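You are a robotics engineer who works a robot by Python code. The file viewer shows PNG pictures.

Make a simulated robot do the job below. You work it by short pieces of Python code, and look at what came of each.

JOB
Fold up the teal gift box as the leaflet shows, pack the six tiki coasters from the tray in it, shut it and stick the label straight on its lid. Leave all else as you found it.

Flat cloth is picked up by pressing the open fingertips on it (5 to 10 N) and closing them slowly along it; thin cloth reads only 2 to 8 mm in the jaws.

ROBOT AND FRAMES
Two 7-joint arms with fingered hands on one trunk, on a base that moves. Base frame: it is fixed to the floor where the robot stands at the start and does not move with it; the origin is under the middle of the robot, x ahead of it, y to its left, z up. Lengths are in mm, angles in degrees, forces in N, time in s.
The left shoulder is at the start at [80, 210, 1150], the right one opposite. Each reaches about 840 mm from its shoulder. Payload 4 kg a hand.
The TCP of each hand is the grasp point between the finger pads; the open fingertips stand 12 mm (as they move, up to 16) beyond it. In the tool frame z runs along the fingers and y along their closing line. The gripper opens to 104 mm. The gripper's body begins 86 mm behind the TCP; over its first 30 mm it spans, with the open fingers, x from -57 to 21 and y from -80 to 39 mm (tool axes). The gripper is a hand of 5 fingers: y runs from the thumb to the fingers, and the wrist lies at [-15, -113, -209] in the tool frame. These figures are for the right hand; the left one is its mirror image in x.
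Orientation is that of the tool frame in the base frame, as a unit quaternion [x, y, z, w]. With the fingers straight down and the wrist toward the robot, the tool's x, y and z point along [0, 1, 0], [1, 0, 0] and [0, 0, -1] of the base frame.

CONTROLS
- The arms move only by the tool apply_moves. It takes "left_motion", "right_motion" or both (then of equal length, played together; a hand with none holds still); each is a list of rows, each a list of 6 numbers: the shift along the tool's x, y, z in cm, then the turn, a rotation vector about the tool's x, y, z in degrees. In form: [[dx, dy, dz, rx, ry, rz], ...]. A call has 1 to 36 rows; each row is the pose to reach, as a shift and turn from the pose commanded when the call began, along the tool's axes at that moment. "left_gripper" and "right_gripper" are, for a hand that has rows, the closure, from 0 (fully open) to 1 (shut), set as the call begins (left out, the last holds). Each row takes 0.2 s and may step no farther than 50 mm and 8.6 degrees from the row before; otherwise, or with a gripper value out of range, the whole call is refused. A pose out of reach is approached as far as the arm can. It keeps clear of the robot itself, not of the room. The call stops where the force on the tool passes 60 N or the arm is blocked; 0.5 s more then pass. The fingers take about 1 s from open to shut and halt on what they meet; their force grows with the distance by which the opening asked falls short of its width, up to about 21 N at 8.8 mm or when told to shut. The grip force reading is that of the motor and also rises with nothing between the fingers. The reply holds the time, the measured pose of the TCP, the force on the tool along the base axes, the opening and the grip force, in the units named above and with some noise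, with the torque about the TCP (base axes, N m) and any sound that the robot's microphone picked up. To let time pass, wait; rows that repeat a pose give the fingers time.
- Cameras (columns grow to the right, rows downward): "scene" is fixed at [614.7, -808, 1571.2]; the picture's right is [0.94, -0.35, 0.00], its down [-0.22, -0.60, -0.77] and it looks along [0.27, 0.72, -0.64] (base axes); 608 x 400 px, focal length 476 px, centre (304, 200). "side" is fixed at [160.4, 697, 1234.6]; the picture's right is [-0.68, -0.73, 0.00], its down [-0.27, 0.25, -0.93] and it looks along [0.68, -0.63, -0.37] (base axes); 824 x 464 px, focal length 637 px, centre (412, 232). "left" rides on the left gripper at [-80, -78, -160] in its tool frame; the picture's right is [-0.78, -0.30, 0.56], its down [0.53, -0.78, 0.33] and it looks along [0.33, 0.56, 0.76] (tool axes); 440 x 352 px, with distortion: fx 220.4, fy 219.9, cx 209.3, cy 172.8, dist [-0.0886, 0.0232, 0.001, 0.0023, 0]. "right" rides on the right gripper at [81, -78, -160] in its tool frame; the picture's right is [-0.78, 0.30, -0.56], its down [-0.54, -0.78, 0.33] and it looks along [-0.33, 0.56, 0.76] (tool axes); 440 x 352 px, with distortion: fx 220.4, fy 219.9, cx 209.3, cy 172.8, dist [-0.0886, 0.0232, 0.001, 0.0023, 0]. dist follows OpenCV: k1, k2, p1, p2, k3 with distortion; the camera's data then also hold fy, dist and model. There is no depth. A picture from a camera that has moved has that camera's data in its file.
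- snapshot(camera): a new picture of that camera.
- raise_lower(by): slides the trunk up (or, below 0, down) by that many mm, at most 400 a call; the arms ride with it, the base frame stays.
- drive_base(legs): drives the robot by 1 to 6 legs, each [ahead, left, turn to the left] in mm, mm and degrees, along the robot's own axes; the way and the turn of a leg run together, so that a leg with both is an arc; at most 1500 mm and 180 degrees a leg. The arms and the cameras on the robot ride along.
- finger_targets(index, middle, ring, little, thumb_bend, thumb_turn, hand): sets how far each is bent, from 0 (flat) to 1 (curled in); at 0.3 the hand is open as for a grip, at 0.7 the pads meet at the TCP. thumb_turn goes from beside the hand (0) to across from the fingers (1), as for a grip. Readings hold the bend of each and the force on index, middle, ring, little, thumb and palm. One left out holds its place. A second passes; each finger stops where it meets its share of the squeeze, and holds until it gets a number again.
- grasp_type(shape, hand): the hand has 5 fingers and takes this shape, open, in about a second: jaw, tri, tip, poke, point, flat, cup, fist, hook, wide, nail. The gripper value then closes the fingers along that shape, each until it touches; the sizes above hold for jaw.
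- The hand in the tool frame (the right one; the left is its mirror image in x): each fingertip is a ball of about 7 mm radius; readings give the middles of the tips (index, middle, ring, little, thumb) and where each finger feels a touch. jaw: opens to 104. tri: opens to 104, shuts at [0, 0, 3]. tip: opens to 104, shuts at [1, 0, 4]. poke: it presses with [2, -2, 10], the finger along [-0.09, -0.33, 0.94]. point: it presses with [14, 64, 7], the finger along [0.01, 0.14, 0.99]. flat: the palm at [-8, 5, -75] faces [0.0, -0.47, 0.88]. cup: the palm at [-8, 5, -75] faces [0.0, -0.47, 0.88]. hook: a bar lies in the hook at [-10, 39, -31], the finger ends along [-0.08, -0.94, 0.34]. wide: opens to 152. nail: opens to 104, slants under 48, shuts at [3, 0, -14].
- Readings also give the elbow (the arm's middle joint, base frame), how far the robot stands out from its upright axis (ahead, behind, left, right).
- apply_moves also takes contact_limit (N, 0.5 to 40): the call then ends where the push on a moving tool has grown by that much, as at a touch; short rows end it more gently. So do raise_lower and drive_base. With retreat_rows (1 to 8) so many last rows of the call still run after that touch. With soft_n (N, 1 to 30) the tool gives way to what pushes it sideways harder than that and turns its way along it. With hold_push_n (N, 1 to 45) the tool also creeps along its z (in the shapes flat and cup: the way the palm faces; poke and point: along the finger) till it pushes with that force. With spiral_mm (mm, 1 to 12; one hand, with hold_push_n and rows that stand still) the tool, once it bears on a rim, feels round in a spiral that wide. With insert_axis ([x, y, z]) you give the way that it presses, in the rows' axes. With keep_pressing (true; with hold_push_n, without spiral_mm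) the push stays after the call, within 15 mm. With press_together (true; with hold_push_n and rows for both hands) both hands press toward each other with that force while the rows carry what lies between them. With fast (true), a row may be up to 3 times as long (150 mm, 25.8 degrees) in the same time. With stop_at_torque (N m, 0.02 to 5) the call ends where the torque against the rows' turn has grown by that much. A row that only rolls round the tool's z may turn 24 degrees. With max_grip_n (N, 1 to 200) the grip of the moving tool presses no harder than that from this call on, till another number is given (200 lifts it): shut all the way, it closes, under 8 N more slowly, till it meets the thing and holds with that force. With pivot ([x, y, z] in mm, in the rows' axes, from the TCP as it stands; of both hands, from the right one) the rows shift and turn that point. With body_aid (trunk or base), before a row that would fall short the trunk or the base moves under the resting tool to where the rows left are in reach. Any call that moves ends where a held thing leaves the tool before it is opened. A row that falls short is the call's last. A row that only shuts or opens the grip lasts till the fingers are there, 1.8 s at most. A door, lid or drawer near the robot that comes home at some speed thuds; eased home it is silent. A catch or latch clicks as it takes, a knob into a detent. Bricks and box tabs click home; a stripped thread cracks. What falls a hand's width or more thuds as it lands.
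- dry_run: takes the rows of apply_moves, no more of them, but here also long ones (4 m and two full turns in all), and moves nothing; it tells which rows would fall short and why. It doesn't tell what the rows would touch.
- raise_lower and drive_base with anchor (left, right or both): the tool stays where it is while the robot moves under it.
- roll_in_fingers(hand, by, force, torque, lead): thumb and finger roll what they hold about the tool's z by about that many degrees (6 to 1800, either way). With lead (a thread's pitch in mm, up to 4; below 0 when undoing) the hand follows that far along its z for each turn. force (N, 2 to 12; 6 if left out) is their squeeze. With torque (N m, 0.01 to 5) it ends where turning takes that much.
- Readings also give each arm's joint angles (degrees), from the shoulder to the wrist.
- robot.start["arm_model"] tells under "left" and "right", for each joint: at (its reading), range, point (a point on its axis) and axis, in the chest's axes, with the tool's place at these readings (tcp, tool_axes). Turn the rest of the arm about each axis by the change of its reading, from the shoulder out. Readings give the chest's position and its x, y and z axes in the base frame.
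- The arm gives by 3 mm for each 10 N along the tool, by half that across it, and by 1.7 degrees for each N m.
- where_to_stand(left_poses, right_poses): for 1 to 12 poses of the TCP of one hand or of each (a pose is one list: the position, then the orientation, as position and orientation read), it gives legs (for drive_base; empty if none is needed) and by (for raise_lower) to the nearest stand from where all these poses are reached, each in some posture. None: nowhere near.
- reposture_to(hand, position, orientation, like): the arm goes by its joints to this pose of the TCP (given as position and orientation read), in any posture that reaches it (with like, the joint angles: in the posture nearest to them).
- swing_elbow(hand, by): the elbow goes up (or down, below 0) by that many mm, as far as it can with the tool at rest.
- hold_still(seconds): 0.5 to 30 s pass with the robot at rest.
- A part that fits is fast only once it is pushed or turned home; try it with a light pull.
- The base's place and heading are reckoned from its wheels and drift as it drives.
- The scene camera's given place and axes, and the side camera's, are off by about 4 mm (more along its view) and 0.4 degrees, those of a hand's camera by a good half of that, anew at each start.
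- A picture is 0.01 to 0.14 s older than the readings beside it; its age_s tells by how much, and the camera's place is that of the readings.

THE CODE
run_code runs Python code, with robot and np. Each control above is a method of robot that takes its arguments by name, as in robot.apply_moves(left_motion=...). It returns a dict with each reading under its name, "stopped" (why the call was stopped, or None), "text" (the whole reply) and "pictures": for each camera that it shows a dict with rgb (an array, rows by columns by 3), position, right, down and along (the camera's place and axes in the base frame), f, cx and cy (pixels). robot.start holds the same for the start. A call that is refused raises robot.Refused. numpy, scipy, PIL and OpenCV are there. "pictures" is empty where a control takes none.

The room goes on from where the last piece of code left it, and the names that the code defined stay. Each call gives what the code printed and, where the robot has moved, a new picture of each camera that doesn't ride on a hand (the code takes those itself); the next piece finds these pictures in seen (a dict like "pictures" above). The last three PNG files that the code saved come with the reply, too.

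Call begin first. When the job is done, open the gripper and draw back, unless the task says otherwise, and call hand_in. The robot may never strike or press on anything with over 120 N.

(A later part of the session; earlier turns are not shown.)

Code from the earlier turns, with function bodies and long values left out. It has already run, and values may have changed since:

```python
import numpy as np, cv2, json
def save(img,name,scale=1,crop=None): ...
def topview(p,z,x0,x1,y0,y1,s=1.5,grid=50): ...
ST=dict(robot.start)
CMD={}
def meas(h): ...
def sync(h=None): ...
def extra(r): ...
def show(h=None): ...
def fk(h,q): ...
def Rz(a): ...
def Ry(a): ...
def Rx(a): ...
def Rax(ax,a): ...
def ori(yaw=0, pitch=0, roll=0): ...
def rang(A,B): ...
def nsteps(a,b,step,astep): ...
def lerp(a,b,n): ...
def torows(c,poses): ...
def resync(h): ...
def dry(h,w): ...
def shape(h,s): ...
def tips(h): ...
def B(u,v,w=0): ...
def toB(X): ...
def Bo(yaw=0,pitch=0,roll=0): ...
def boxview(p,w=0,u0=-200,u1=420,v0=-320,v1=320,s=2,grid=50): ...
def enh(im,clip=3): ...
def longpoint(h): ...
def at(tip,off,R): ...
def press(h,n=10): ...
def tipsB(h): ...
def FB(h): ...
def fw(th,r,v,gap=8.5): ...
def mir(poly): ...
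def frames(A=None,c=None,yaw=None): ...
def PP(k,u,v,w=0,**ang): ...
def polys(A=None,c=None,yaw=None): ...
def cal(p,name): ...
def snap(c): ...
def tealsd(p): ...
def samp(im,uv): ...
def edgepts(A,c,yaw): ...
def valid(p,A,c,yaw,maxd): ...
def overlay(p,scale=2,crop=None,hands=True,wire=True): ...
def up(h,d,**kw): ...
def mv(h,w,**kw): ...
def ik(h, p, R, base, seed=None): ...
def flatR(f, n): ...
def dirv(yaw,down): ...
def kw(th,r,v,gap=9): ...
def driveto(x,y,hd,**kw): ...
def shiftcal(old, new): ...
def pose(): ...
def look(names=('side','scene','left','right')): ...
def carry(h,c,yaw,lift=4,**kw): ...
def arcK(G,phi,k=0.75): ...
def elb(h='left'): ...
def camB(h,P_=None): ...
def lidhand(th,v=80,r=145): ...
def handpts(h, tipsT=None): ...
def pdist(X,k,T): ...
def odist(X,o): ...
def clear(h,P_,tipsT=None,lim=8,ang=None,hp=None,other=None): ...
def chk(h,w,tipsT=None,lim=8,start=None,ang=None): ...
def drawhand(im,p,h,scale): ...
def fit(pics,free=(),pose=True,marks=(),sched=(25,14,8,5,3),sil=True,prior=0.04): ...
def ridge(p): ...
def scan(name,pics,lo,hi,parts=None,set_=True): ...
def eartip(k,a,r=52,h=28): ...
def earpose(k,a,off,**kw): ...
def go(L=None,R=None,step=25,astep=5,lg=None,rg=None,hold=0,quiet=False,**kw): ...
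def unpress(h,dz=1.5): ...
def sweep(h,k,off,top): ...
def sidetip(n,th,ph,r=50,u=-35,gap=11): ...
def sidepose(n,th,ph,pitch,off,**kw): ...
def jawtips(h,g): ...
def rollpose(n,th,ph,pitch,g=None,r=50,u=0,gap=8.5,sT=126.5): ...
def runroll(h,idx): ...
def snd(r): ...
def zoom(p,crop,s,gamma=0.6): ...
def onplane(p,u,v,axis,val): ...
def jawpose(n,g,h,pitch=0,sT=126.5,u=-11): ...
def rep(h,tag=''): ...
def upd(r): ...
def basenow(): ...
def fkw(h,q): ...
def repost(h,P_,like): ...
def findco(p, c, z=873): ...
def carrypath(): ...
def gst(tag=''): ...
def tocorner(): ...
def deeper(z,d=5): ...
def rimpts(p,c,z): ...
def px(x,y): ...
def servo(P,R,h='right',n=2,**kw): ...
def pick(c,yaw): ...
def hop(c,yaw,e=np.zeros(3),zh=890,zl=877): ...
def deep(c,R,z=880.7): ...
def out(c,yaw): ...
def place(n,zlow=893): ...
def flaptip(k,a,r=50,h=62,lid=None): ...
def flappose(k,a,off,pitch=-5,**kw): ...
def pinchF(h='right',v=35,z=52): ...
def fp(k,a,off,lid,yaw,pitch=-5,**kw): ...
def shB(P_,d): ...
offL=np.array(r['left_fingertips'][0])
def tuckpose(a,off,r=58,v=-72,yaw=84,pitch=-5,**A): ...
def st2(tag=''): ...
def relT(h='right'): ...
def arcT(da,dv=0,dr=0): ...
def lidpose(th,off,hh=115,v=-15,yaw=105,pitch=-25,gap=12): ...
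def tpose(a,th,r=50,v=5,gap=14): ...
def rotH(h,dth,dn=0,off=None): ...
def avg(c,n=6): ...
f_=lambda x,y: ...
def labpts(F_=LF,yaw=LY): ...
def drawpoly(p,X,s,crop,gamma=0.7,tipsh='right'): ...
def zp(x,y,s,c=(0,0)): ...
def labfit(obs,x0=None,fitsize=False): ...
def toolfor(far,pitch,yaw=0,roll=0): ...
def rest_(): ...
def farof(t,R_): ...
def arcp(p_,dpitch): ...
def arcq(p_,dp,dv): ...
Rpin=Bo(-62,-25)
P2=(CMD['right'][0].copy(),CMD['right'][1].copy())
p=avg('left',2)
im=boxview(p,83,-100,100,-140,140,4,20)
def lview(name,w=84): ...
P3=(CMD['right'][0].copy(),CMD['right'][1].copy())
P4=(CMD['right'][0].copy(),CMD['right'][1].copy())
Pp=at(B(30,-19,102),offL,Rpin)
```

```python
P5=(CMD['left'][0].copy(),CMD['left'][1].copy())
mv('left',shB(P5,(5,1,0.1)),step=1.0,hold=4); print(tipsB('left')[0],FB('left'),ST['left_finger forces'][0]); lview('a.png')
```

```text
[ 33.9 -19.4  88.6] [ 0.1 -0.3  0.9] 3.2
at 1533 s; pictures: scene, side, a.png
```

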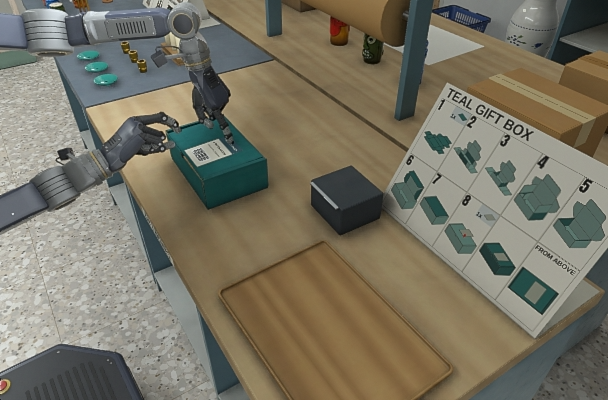

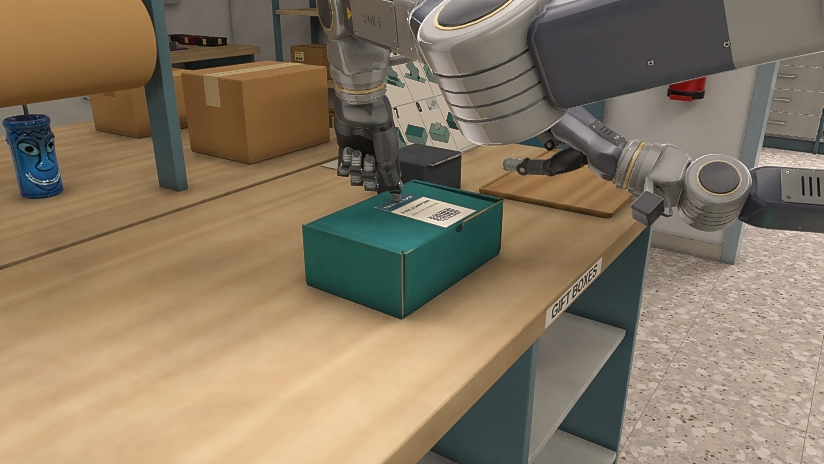

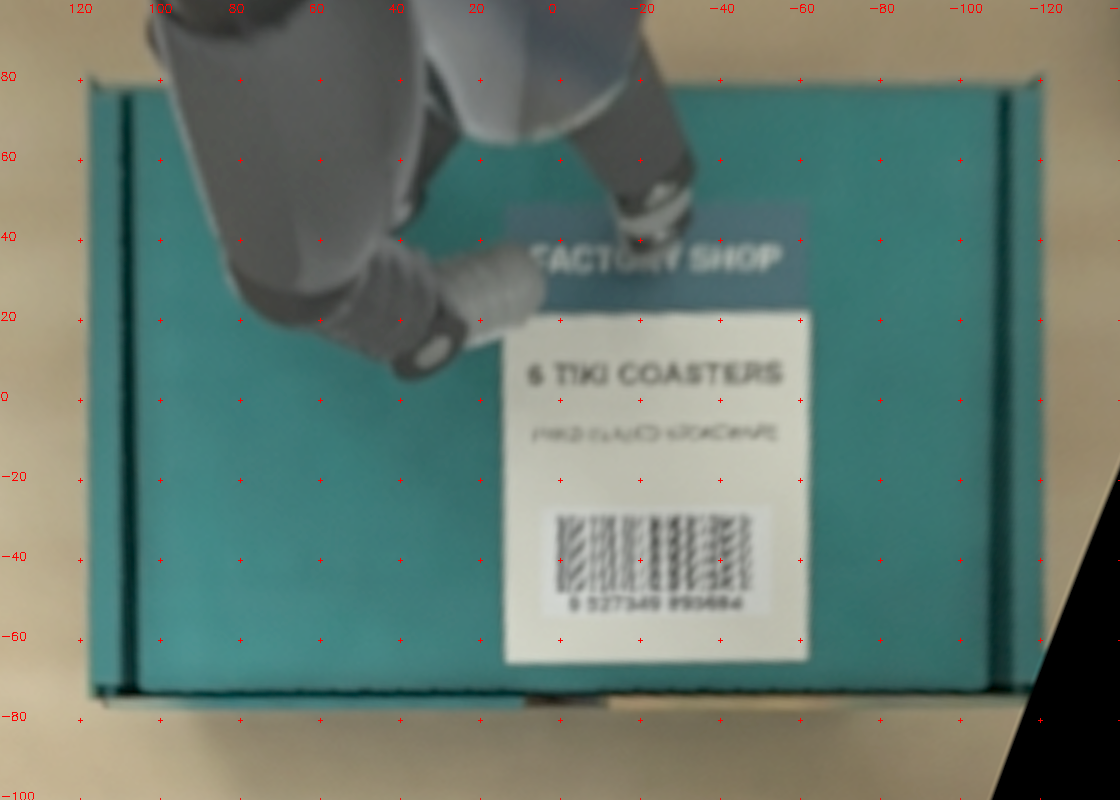

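```python
mv('left',shB(P5,(13,2,0.2)),step=1.5,hold=4); print(tipsB('left')[0],FB('left'),ST['left_finger forces'][0]); lview('a.png')
up('left',25,step=5,hold=2); p=lview('b.png',82)
```

```text
[ 44.3 -20.8  87.7] [-0.5 -0.8  2.5] 1.6
at 1537 s; pictures: scene, side, a.png, b.png
```

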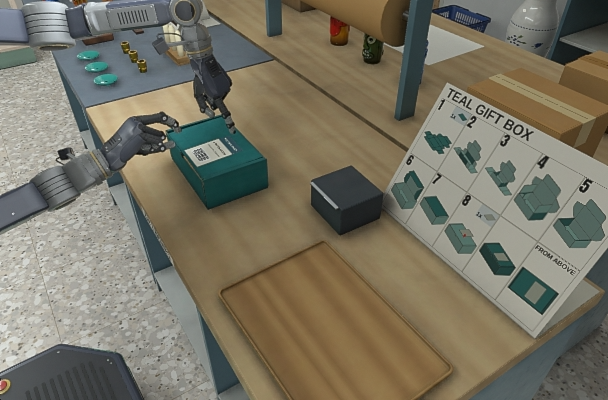

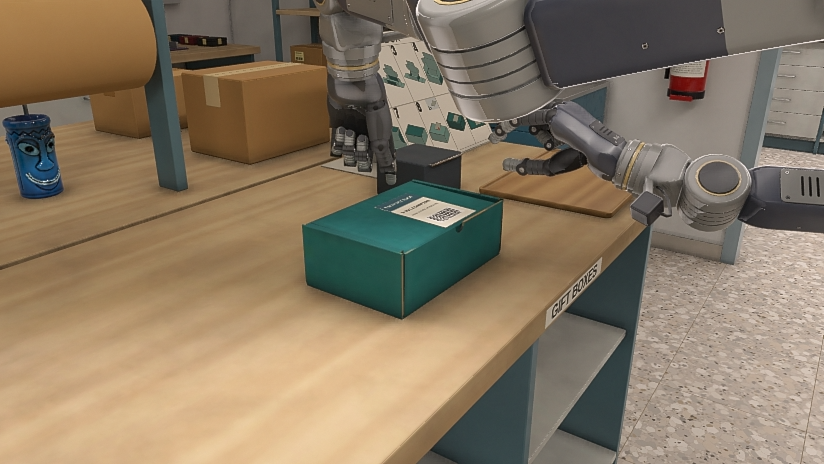

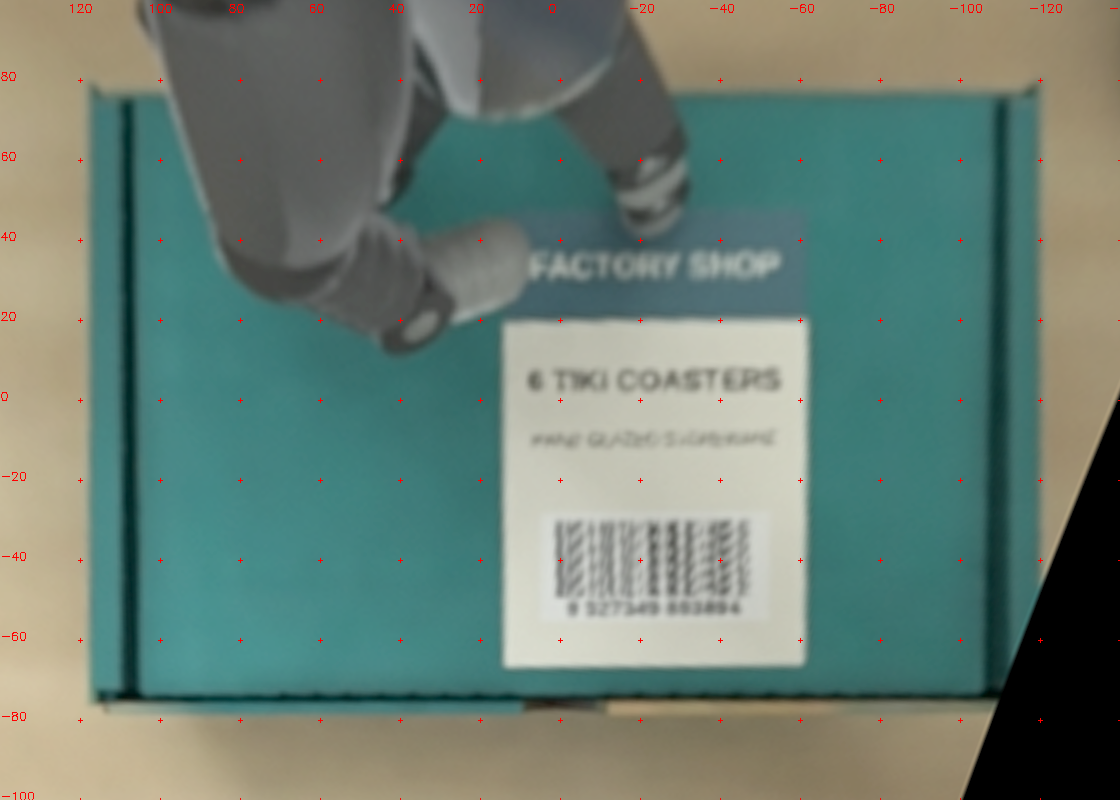

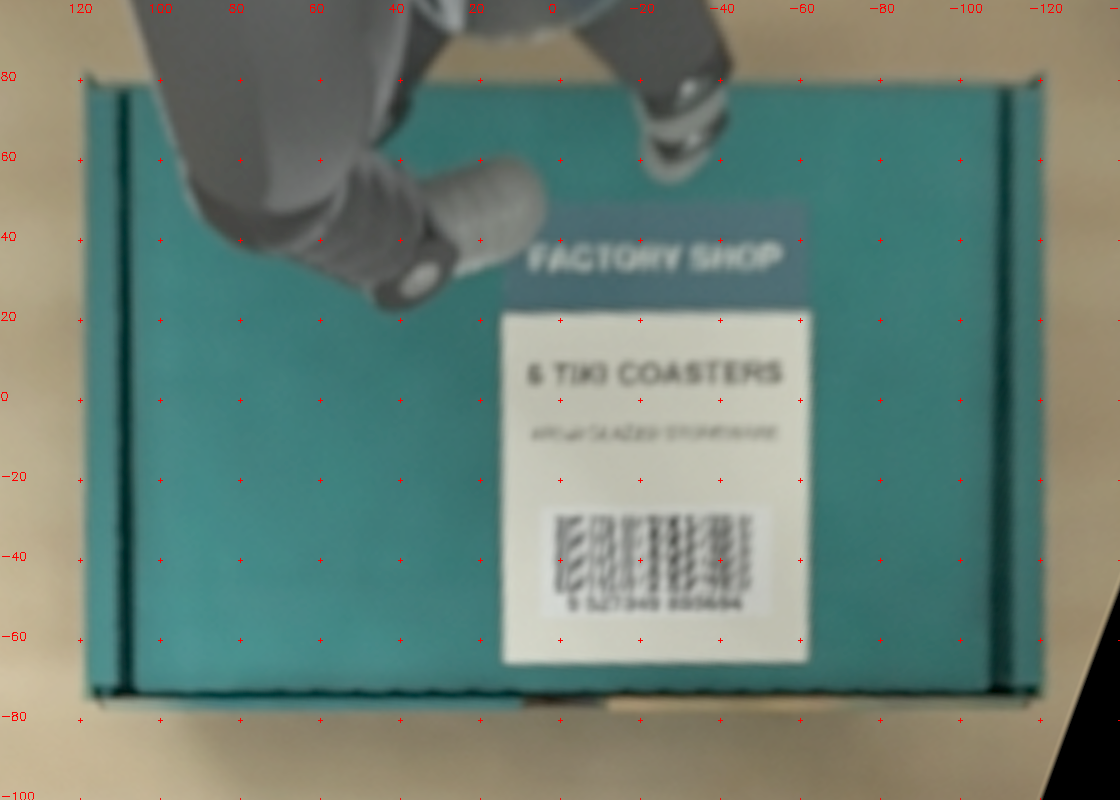

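```python
mv('left',shB(CMD['left'],(0,20,60)),step=12)
shape('left','poke'); upd(robot.hold_still(seconds=1)); tp=np.array(ST['left_fingertips'][0]); print(ST['left_fingertips'])
Rk=Bo(-35,10)
pts=[(-8,-23),(35,0),(35,-46),(-50,-46),(-50,0),(-8,-23)]
hov=lambda q,w:at(B(q[0],q[1],w),tp,Rk)
chk('left',[hov(pts[0],130)]+[hov(q,102) for q in pts],lim=8)
mv('left',hov(pts[0],130),step=15)
for q in pts:
    mv('left',hov(q,101),step=10,hold=1)
    r=mv('left',hov(q,80),step=1.5,contact_limit=5.5); resync('left')
    r=upd(robot.hold_still(seconds=1.0)); print(q,tipsB('left')[0],FB('left'),ST['left_finger forces'][0])
    mv('left',hov(q,101),step=6)
mv('left',hov(pts[0],150),step=12,hold=2)
lview('a.png',82); save(zoom(snap('side'),(290,140,530,330),4),'b.png')
```

```text
[[-2.2, 0.6, 3.2], [9.7, -4.1, -46.4], [24.6, -7.1, -55.2], [37.0, -8.8, -61.6], [-6.0, -2.5, -40.6]]
  seg 1 {'other': (7, 'cam')}
  seg 3 {'other': (3, 'cam')}
  seg 4 {'other': (-5, 'cam')}
  seg 5 {'other': (3, 'cam')}
  seg 6 {'other': (7, 'cam')}
  stopped: stopped in row 11 (left hand): the force on the tool changed by as much as was asked; the 
(-8, -23) [ -9.7 -24.2  88.7] [0.5 0.3 1.2] 1.3
  stopped: stopped in row 12 (left hand): the force on the tool changed by as much as was asked; the 
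(35, 0) [35.5 -0.1 90.3] [-0.4  0.1  1.8] 2.3
  stopped: stopped in row 11 (left hand): the force on the tool changed by as much as was asked; the 
(35, -46) [ 35.2 -45.3  90.9] [0.2 0.5 1.8] 2.1
  stopped: stopped in row 13 (left hand): the force on the tool changed by as much as was asked; the 
(-50, -46) [-50.  -46.4  86.9] [-0.2 -0.1  2.4] 2.1
  stopped: stopped in row 14 (left hand): the force on the tool changed by as much as was asked; the 
(-50, 0) [-49.8   0.8  86.4] [-0.8  0.5  2.8] 2.7
  stopped: stopped in row 12 (left hand): the force on the tool changed by as much as was asked; the 
(-8, -23) [ -9.9 -22.9  88.8] [-0.   0.2  0.3] 0.1
at 1585 s; pictures: scene, side, a.png, b.png
```

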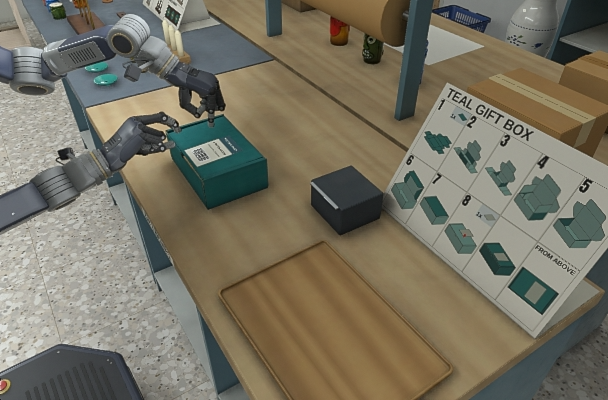

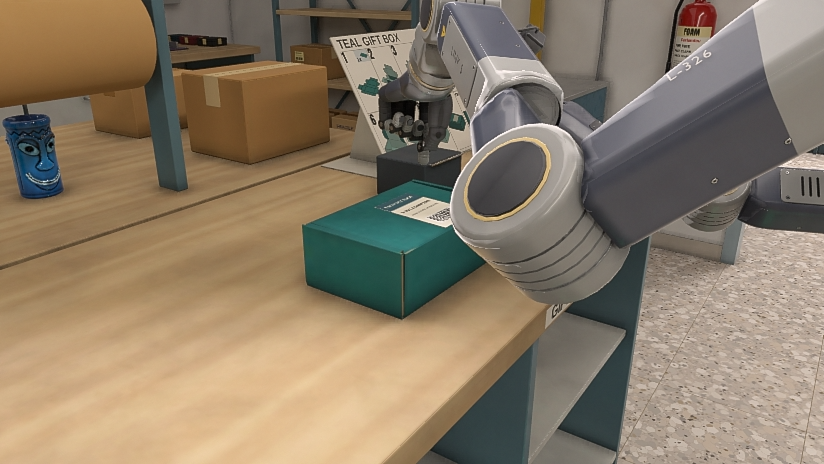

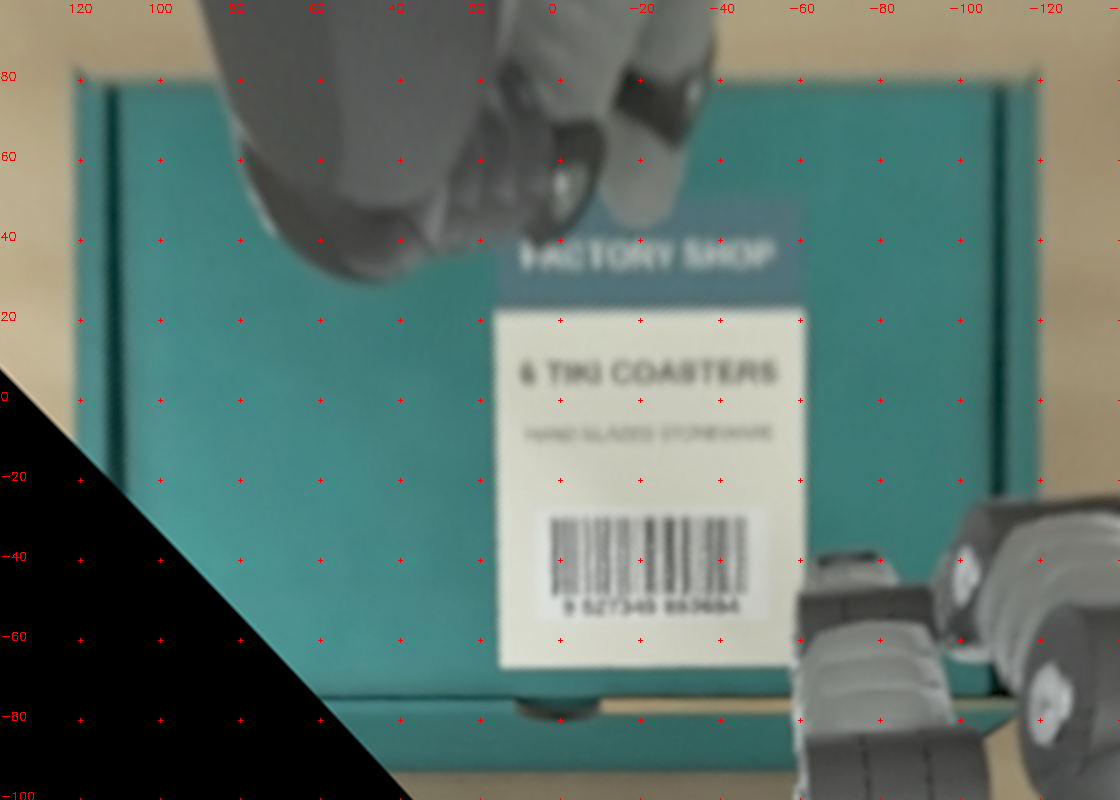

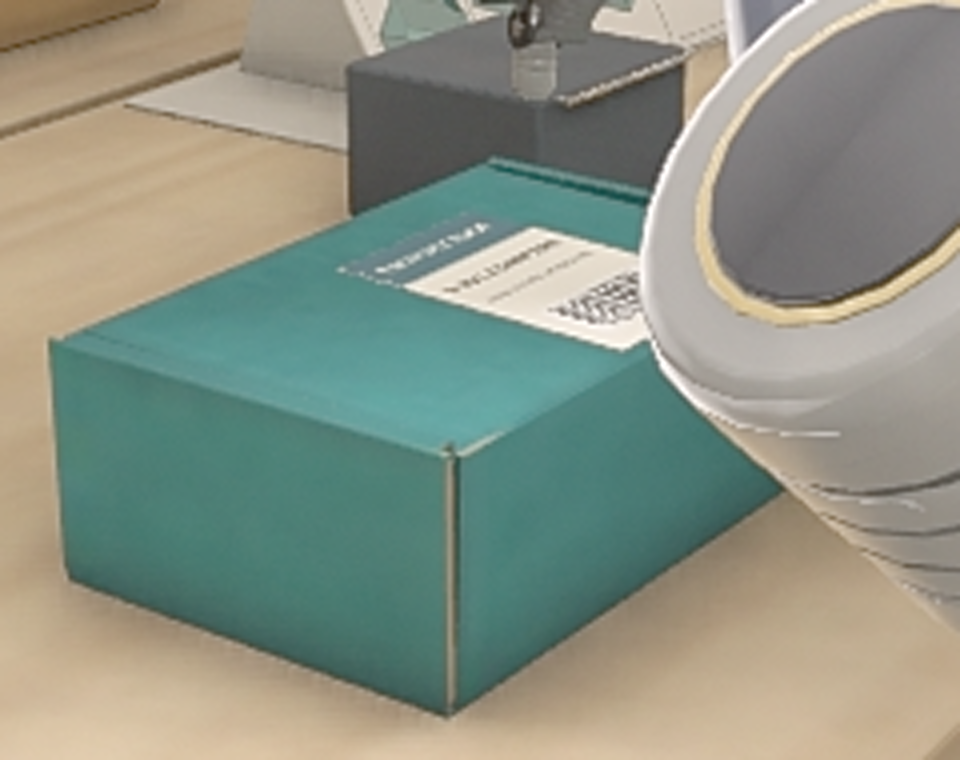

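```python
w=[shB(CMD['right'],(-20,-120,10)),(B(-130,-330,230),Bo(0,45))]; chk('right',w,lim=15); mv('right',w,step=20); print(ST['right_joint angles'])
shape('right','jaw'); mv('right',CMD['right'],rg=0.0,max_grip_n=200,hold=2)
Rk=Bo(-35,0)
pts=[(-8,-23),(30,-23),(-48,-23)]
chk('left',[hov(q,102) for q in pts],lim=8)
for q in pts:
    mv('left',hov(q,100),step=10,hold=1)
    r=mv('left',hov(q,80),step=1.5,contact_limit=3); resync('left')
    r=mv('left',CMD['left'],hold=12,hold_push_n=7); print(q,tipsB('left')[0],FB('left'),ST['left_finger forces'][0])
    mv('left',hov(q,102),step=6)
mv('left',hov((-8,20),170),step=12,hold=2)
lview('a.png',82)
```

```text
[-39.5, -22.7, 70.2, 129.7, 44.2, -38.6, -16.9]
  stopped: stopped in row 10 (left hand): the force on the tool changed by as much as was asked; the 
(-8, -23) [ -9.2 -21.6  88.2] [ 0.5 -0.7  6.8] 7.4
  stopped: stopped in row 8 (left hand): the force on the tool changed by as much as was asked; the c
(30, -23) [ 28.8 -22.2  91.1] [ 0.8 -0.9  6.5] 7.3
  stopped: stopped in row 10 (left hand): the force on the tool changed by as much as was asked; the 
(-48, -23) [-48.4 -20.4  89.1] [ 0.3 -1.4  6.6] 8.1
at 1618 s; pictures: scene, side, a.png
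```

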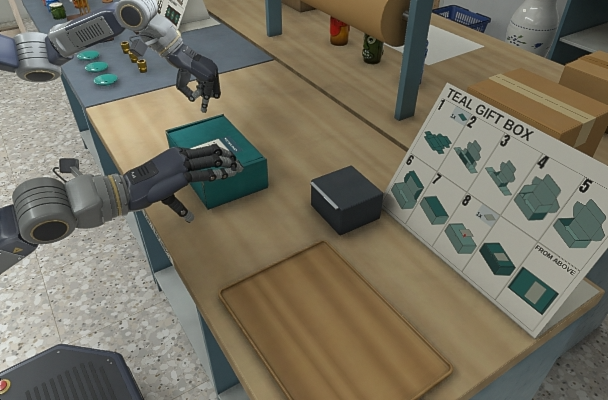

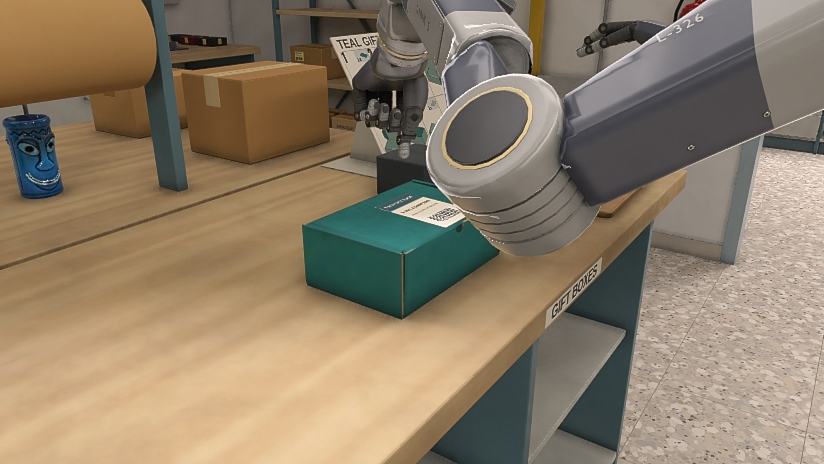

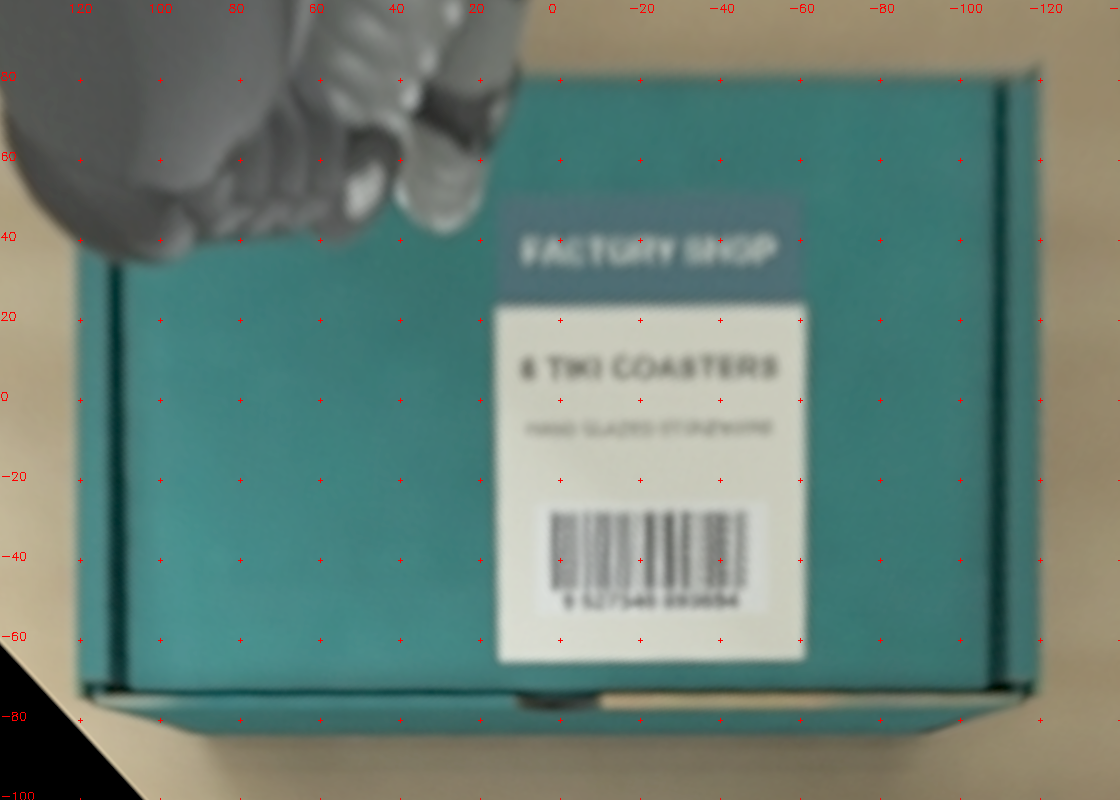

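```python
w=[(B(-70,150,230),Bo(-30,10)),(B(-130,260,250),Bo(-20,25))]; chk('left',w,lim=20)
for x in w:
    mv('left',x,step=20); print(ST['left_joint angles'],elb())
shape('left','jaw'); mv('left',CMD['left'],lg=0.0,hold=2)
mv('right',shB(CMD['right'],(0,-70,40)),step=20)
a0=avg('scene',3); upd(robot.hold_still(seconds=20)); a1=avg('scene',3); s1=avg('side',3)
print('change round the box in 20 s',np.abs(a0['rgb'][105:215,160:275].astype(int)-a1['rgb'][105:215,160:275]).max())
show()
st0=robot.start['pictures']['scene']['rgb']
save(np.vstack([st0,a1['rgb']]),'a.png',1.6); save(zoom(a1,(150,95,285,220),7,.8),'b.png'); save(snap('left')['rgb'],'c.png',2)
```

```text
[39.2, 54.1, -49.2, 100.6, 52.4, -82.1, -0.5] (array([-381.,  362.,  219.]), 332)
[64.1, 36.5, -43.5, 117.3, 56.2, -79.2, -13.4] (array([-494.,  349.,  156.]), 365)
change round the box in 20 s 49
left p [ 567.2  389.9 1111.5] F [0.7, 0.6, 0.2] T [-0.04, -0.02, 0.0] w 103.1 ff [0.0, 0.0, 0.1, 0.0, 0.0, 0.0] q [63.9, 36.7, -43.5, 117.2, 56.2, -79.2, -13.1]
right p [ 693.1 -258.6 1129. ] F [-0.4, -0.1, 0.0] T [-0.01, 0.02, 0.0] w 97.5 ff [0.0, 0.0, 0.0, 0.0, 0.1, 0.0] q [-60.0, -33.6, 102.2, 123.4, 61.9, -43.5, -17.6]
at 1650 s; pictures: scene, side, a.png, b.png, c.png
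```

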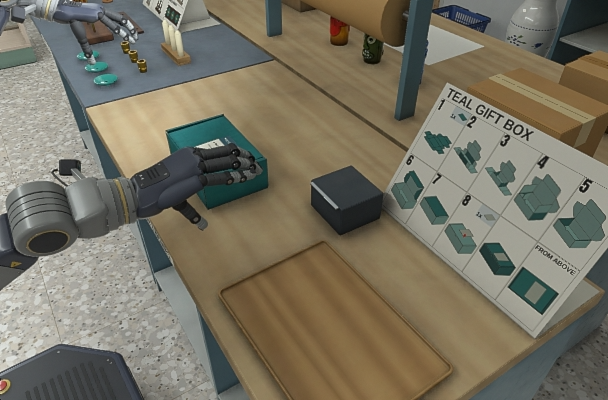

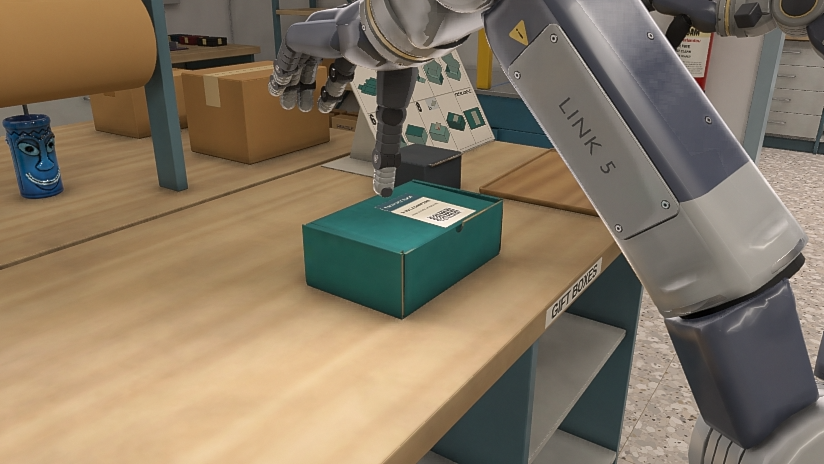

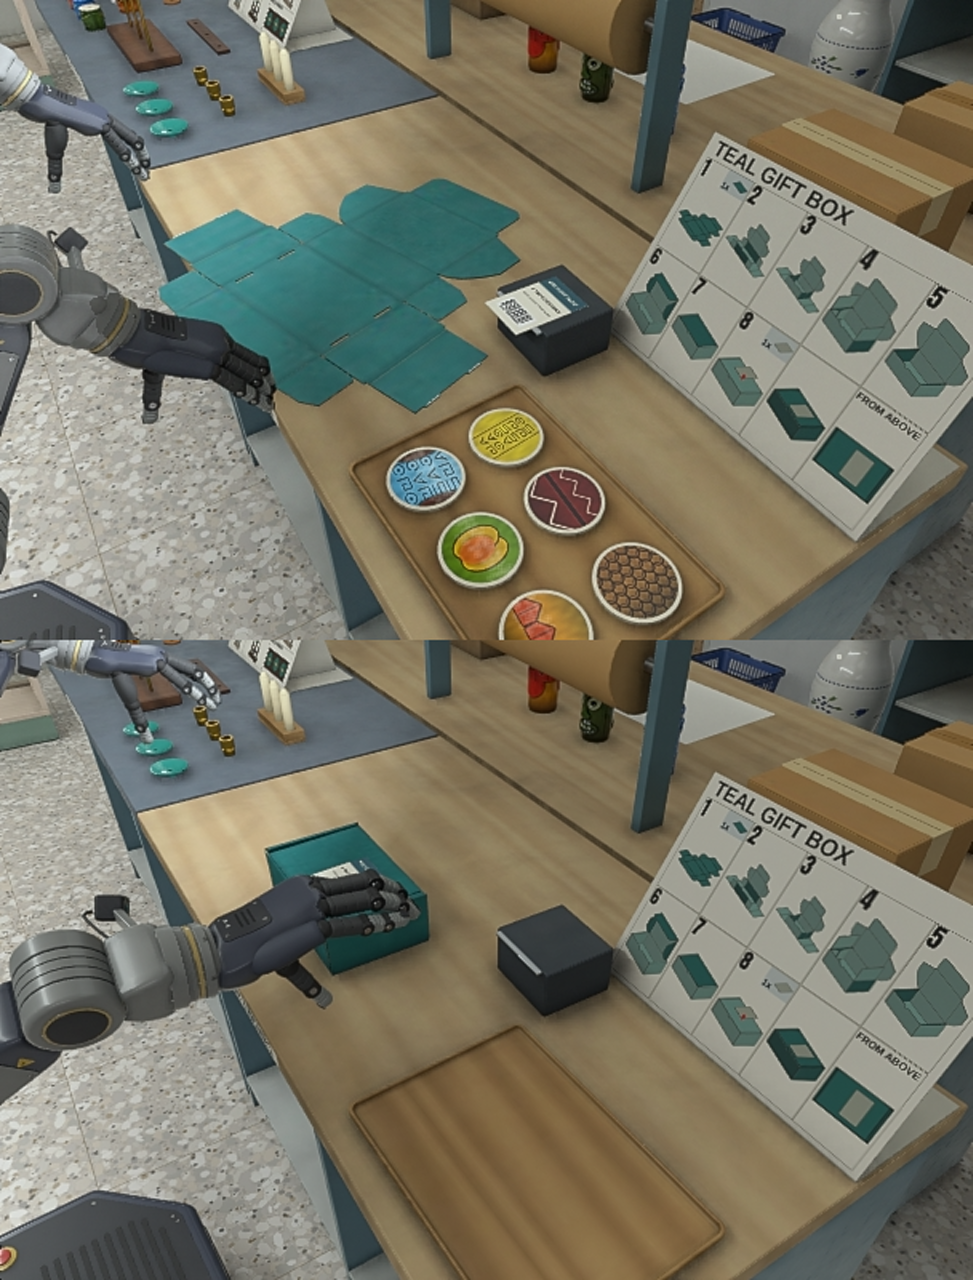

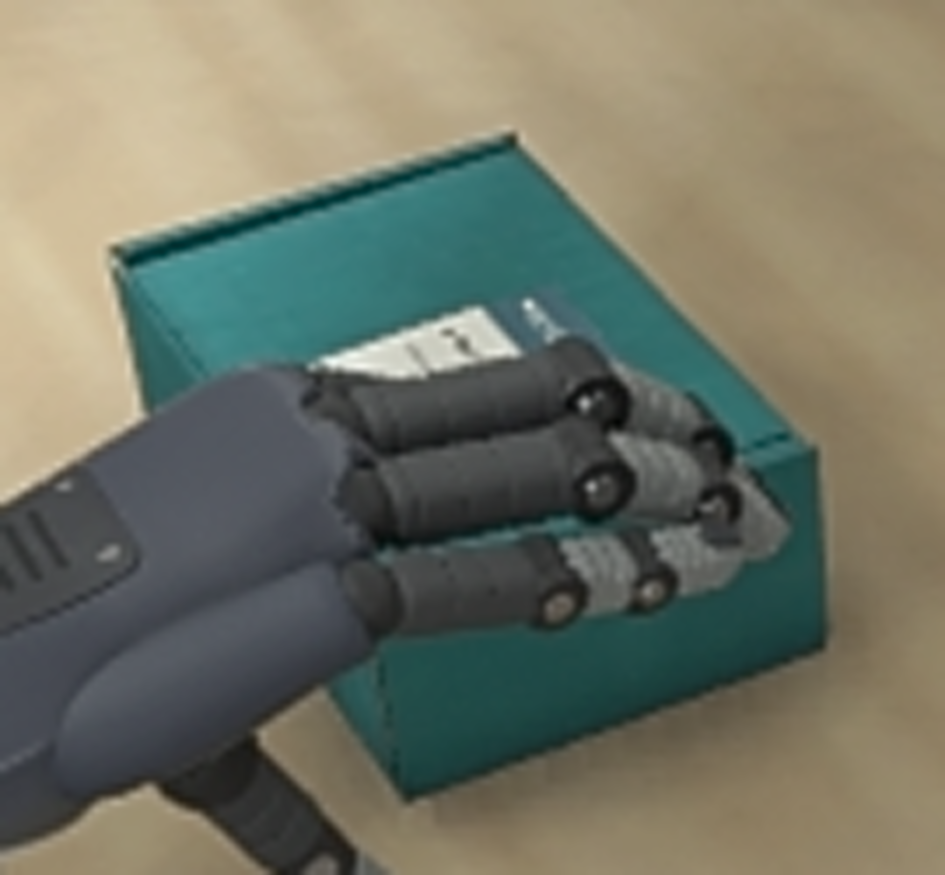

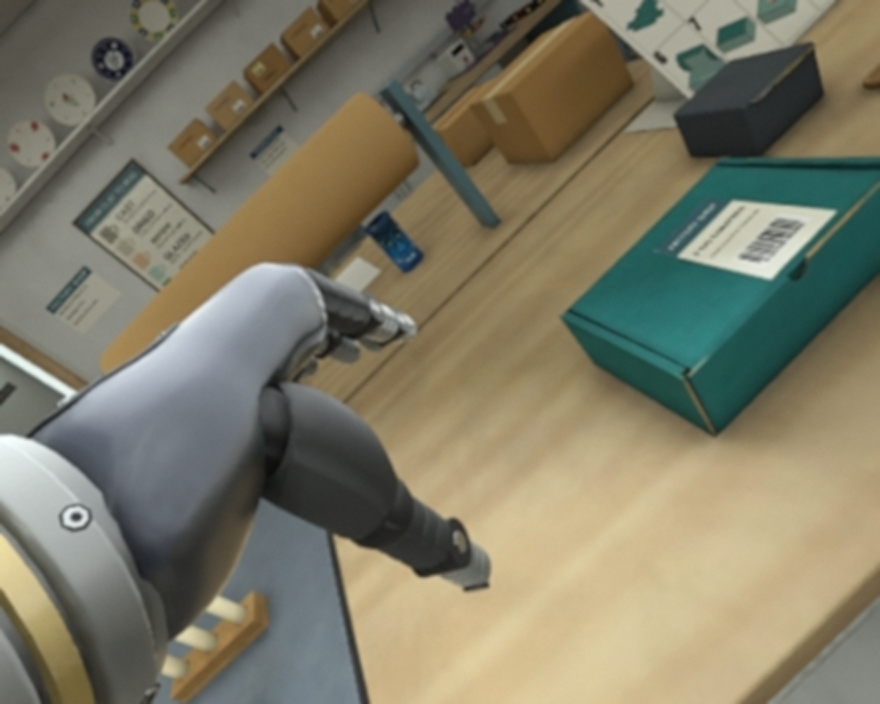

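Request:
hand_in()

```text
Handed in.
```

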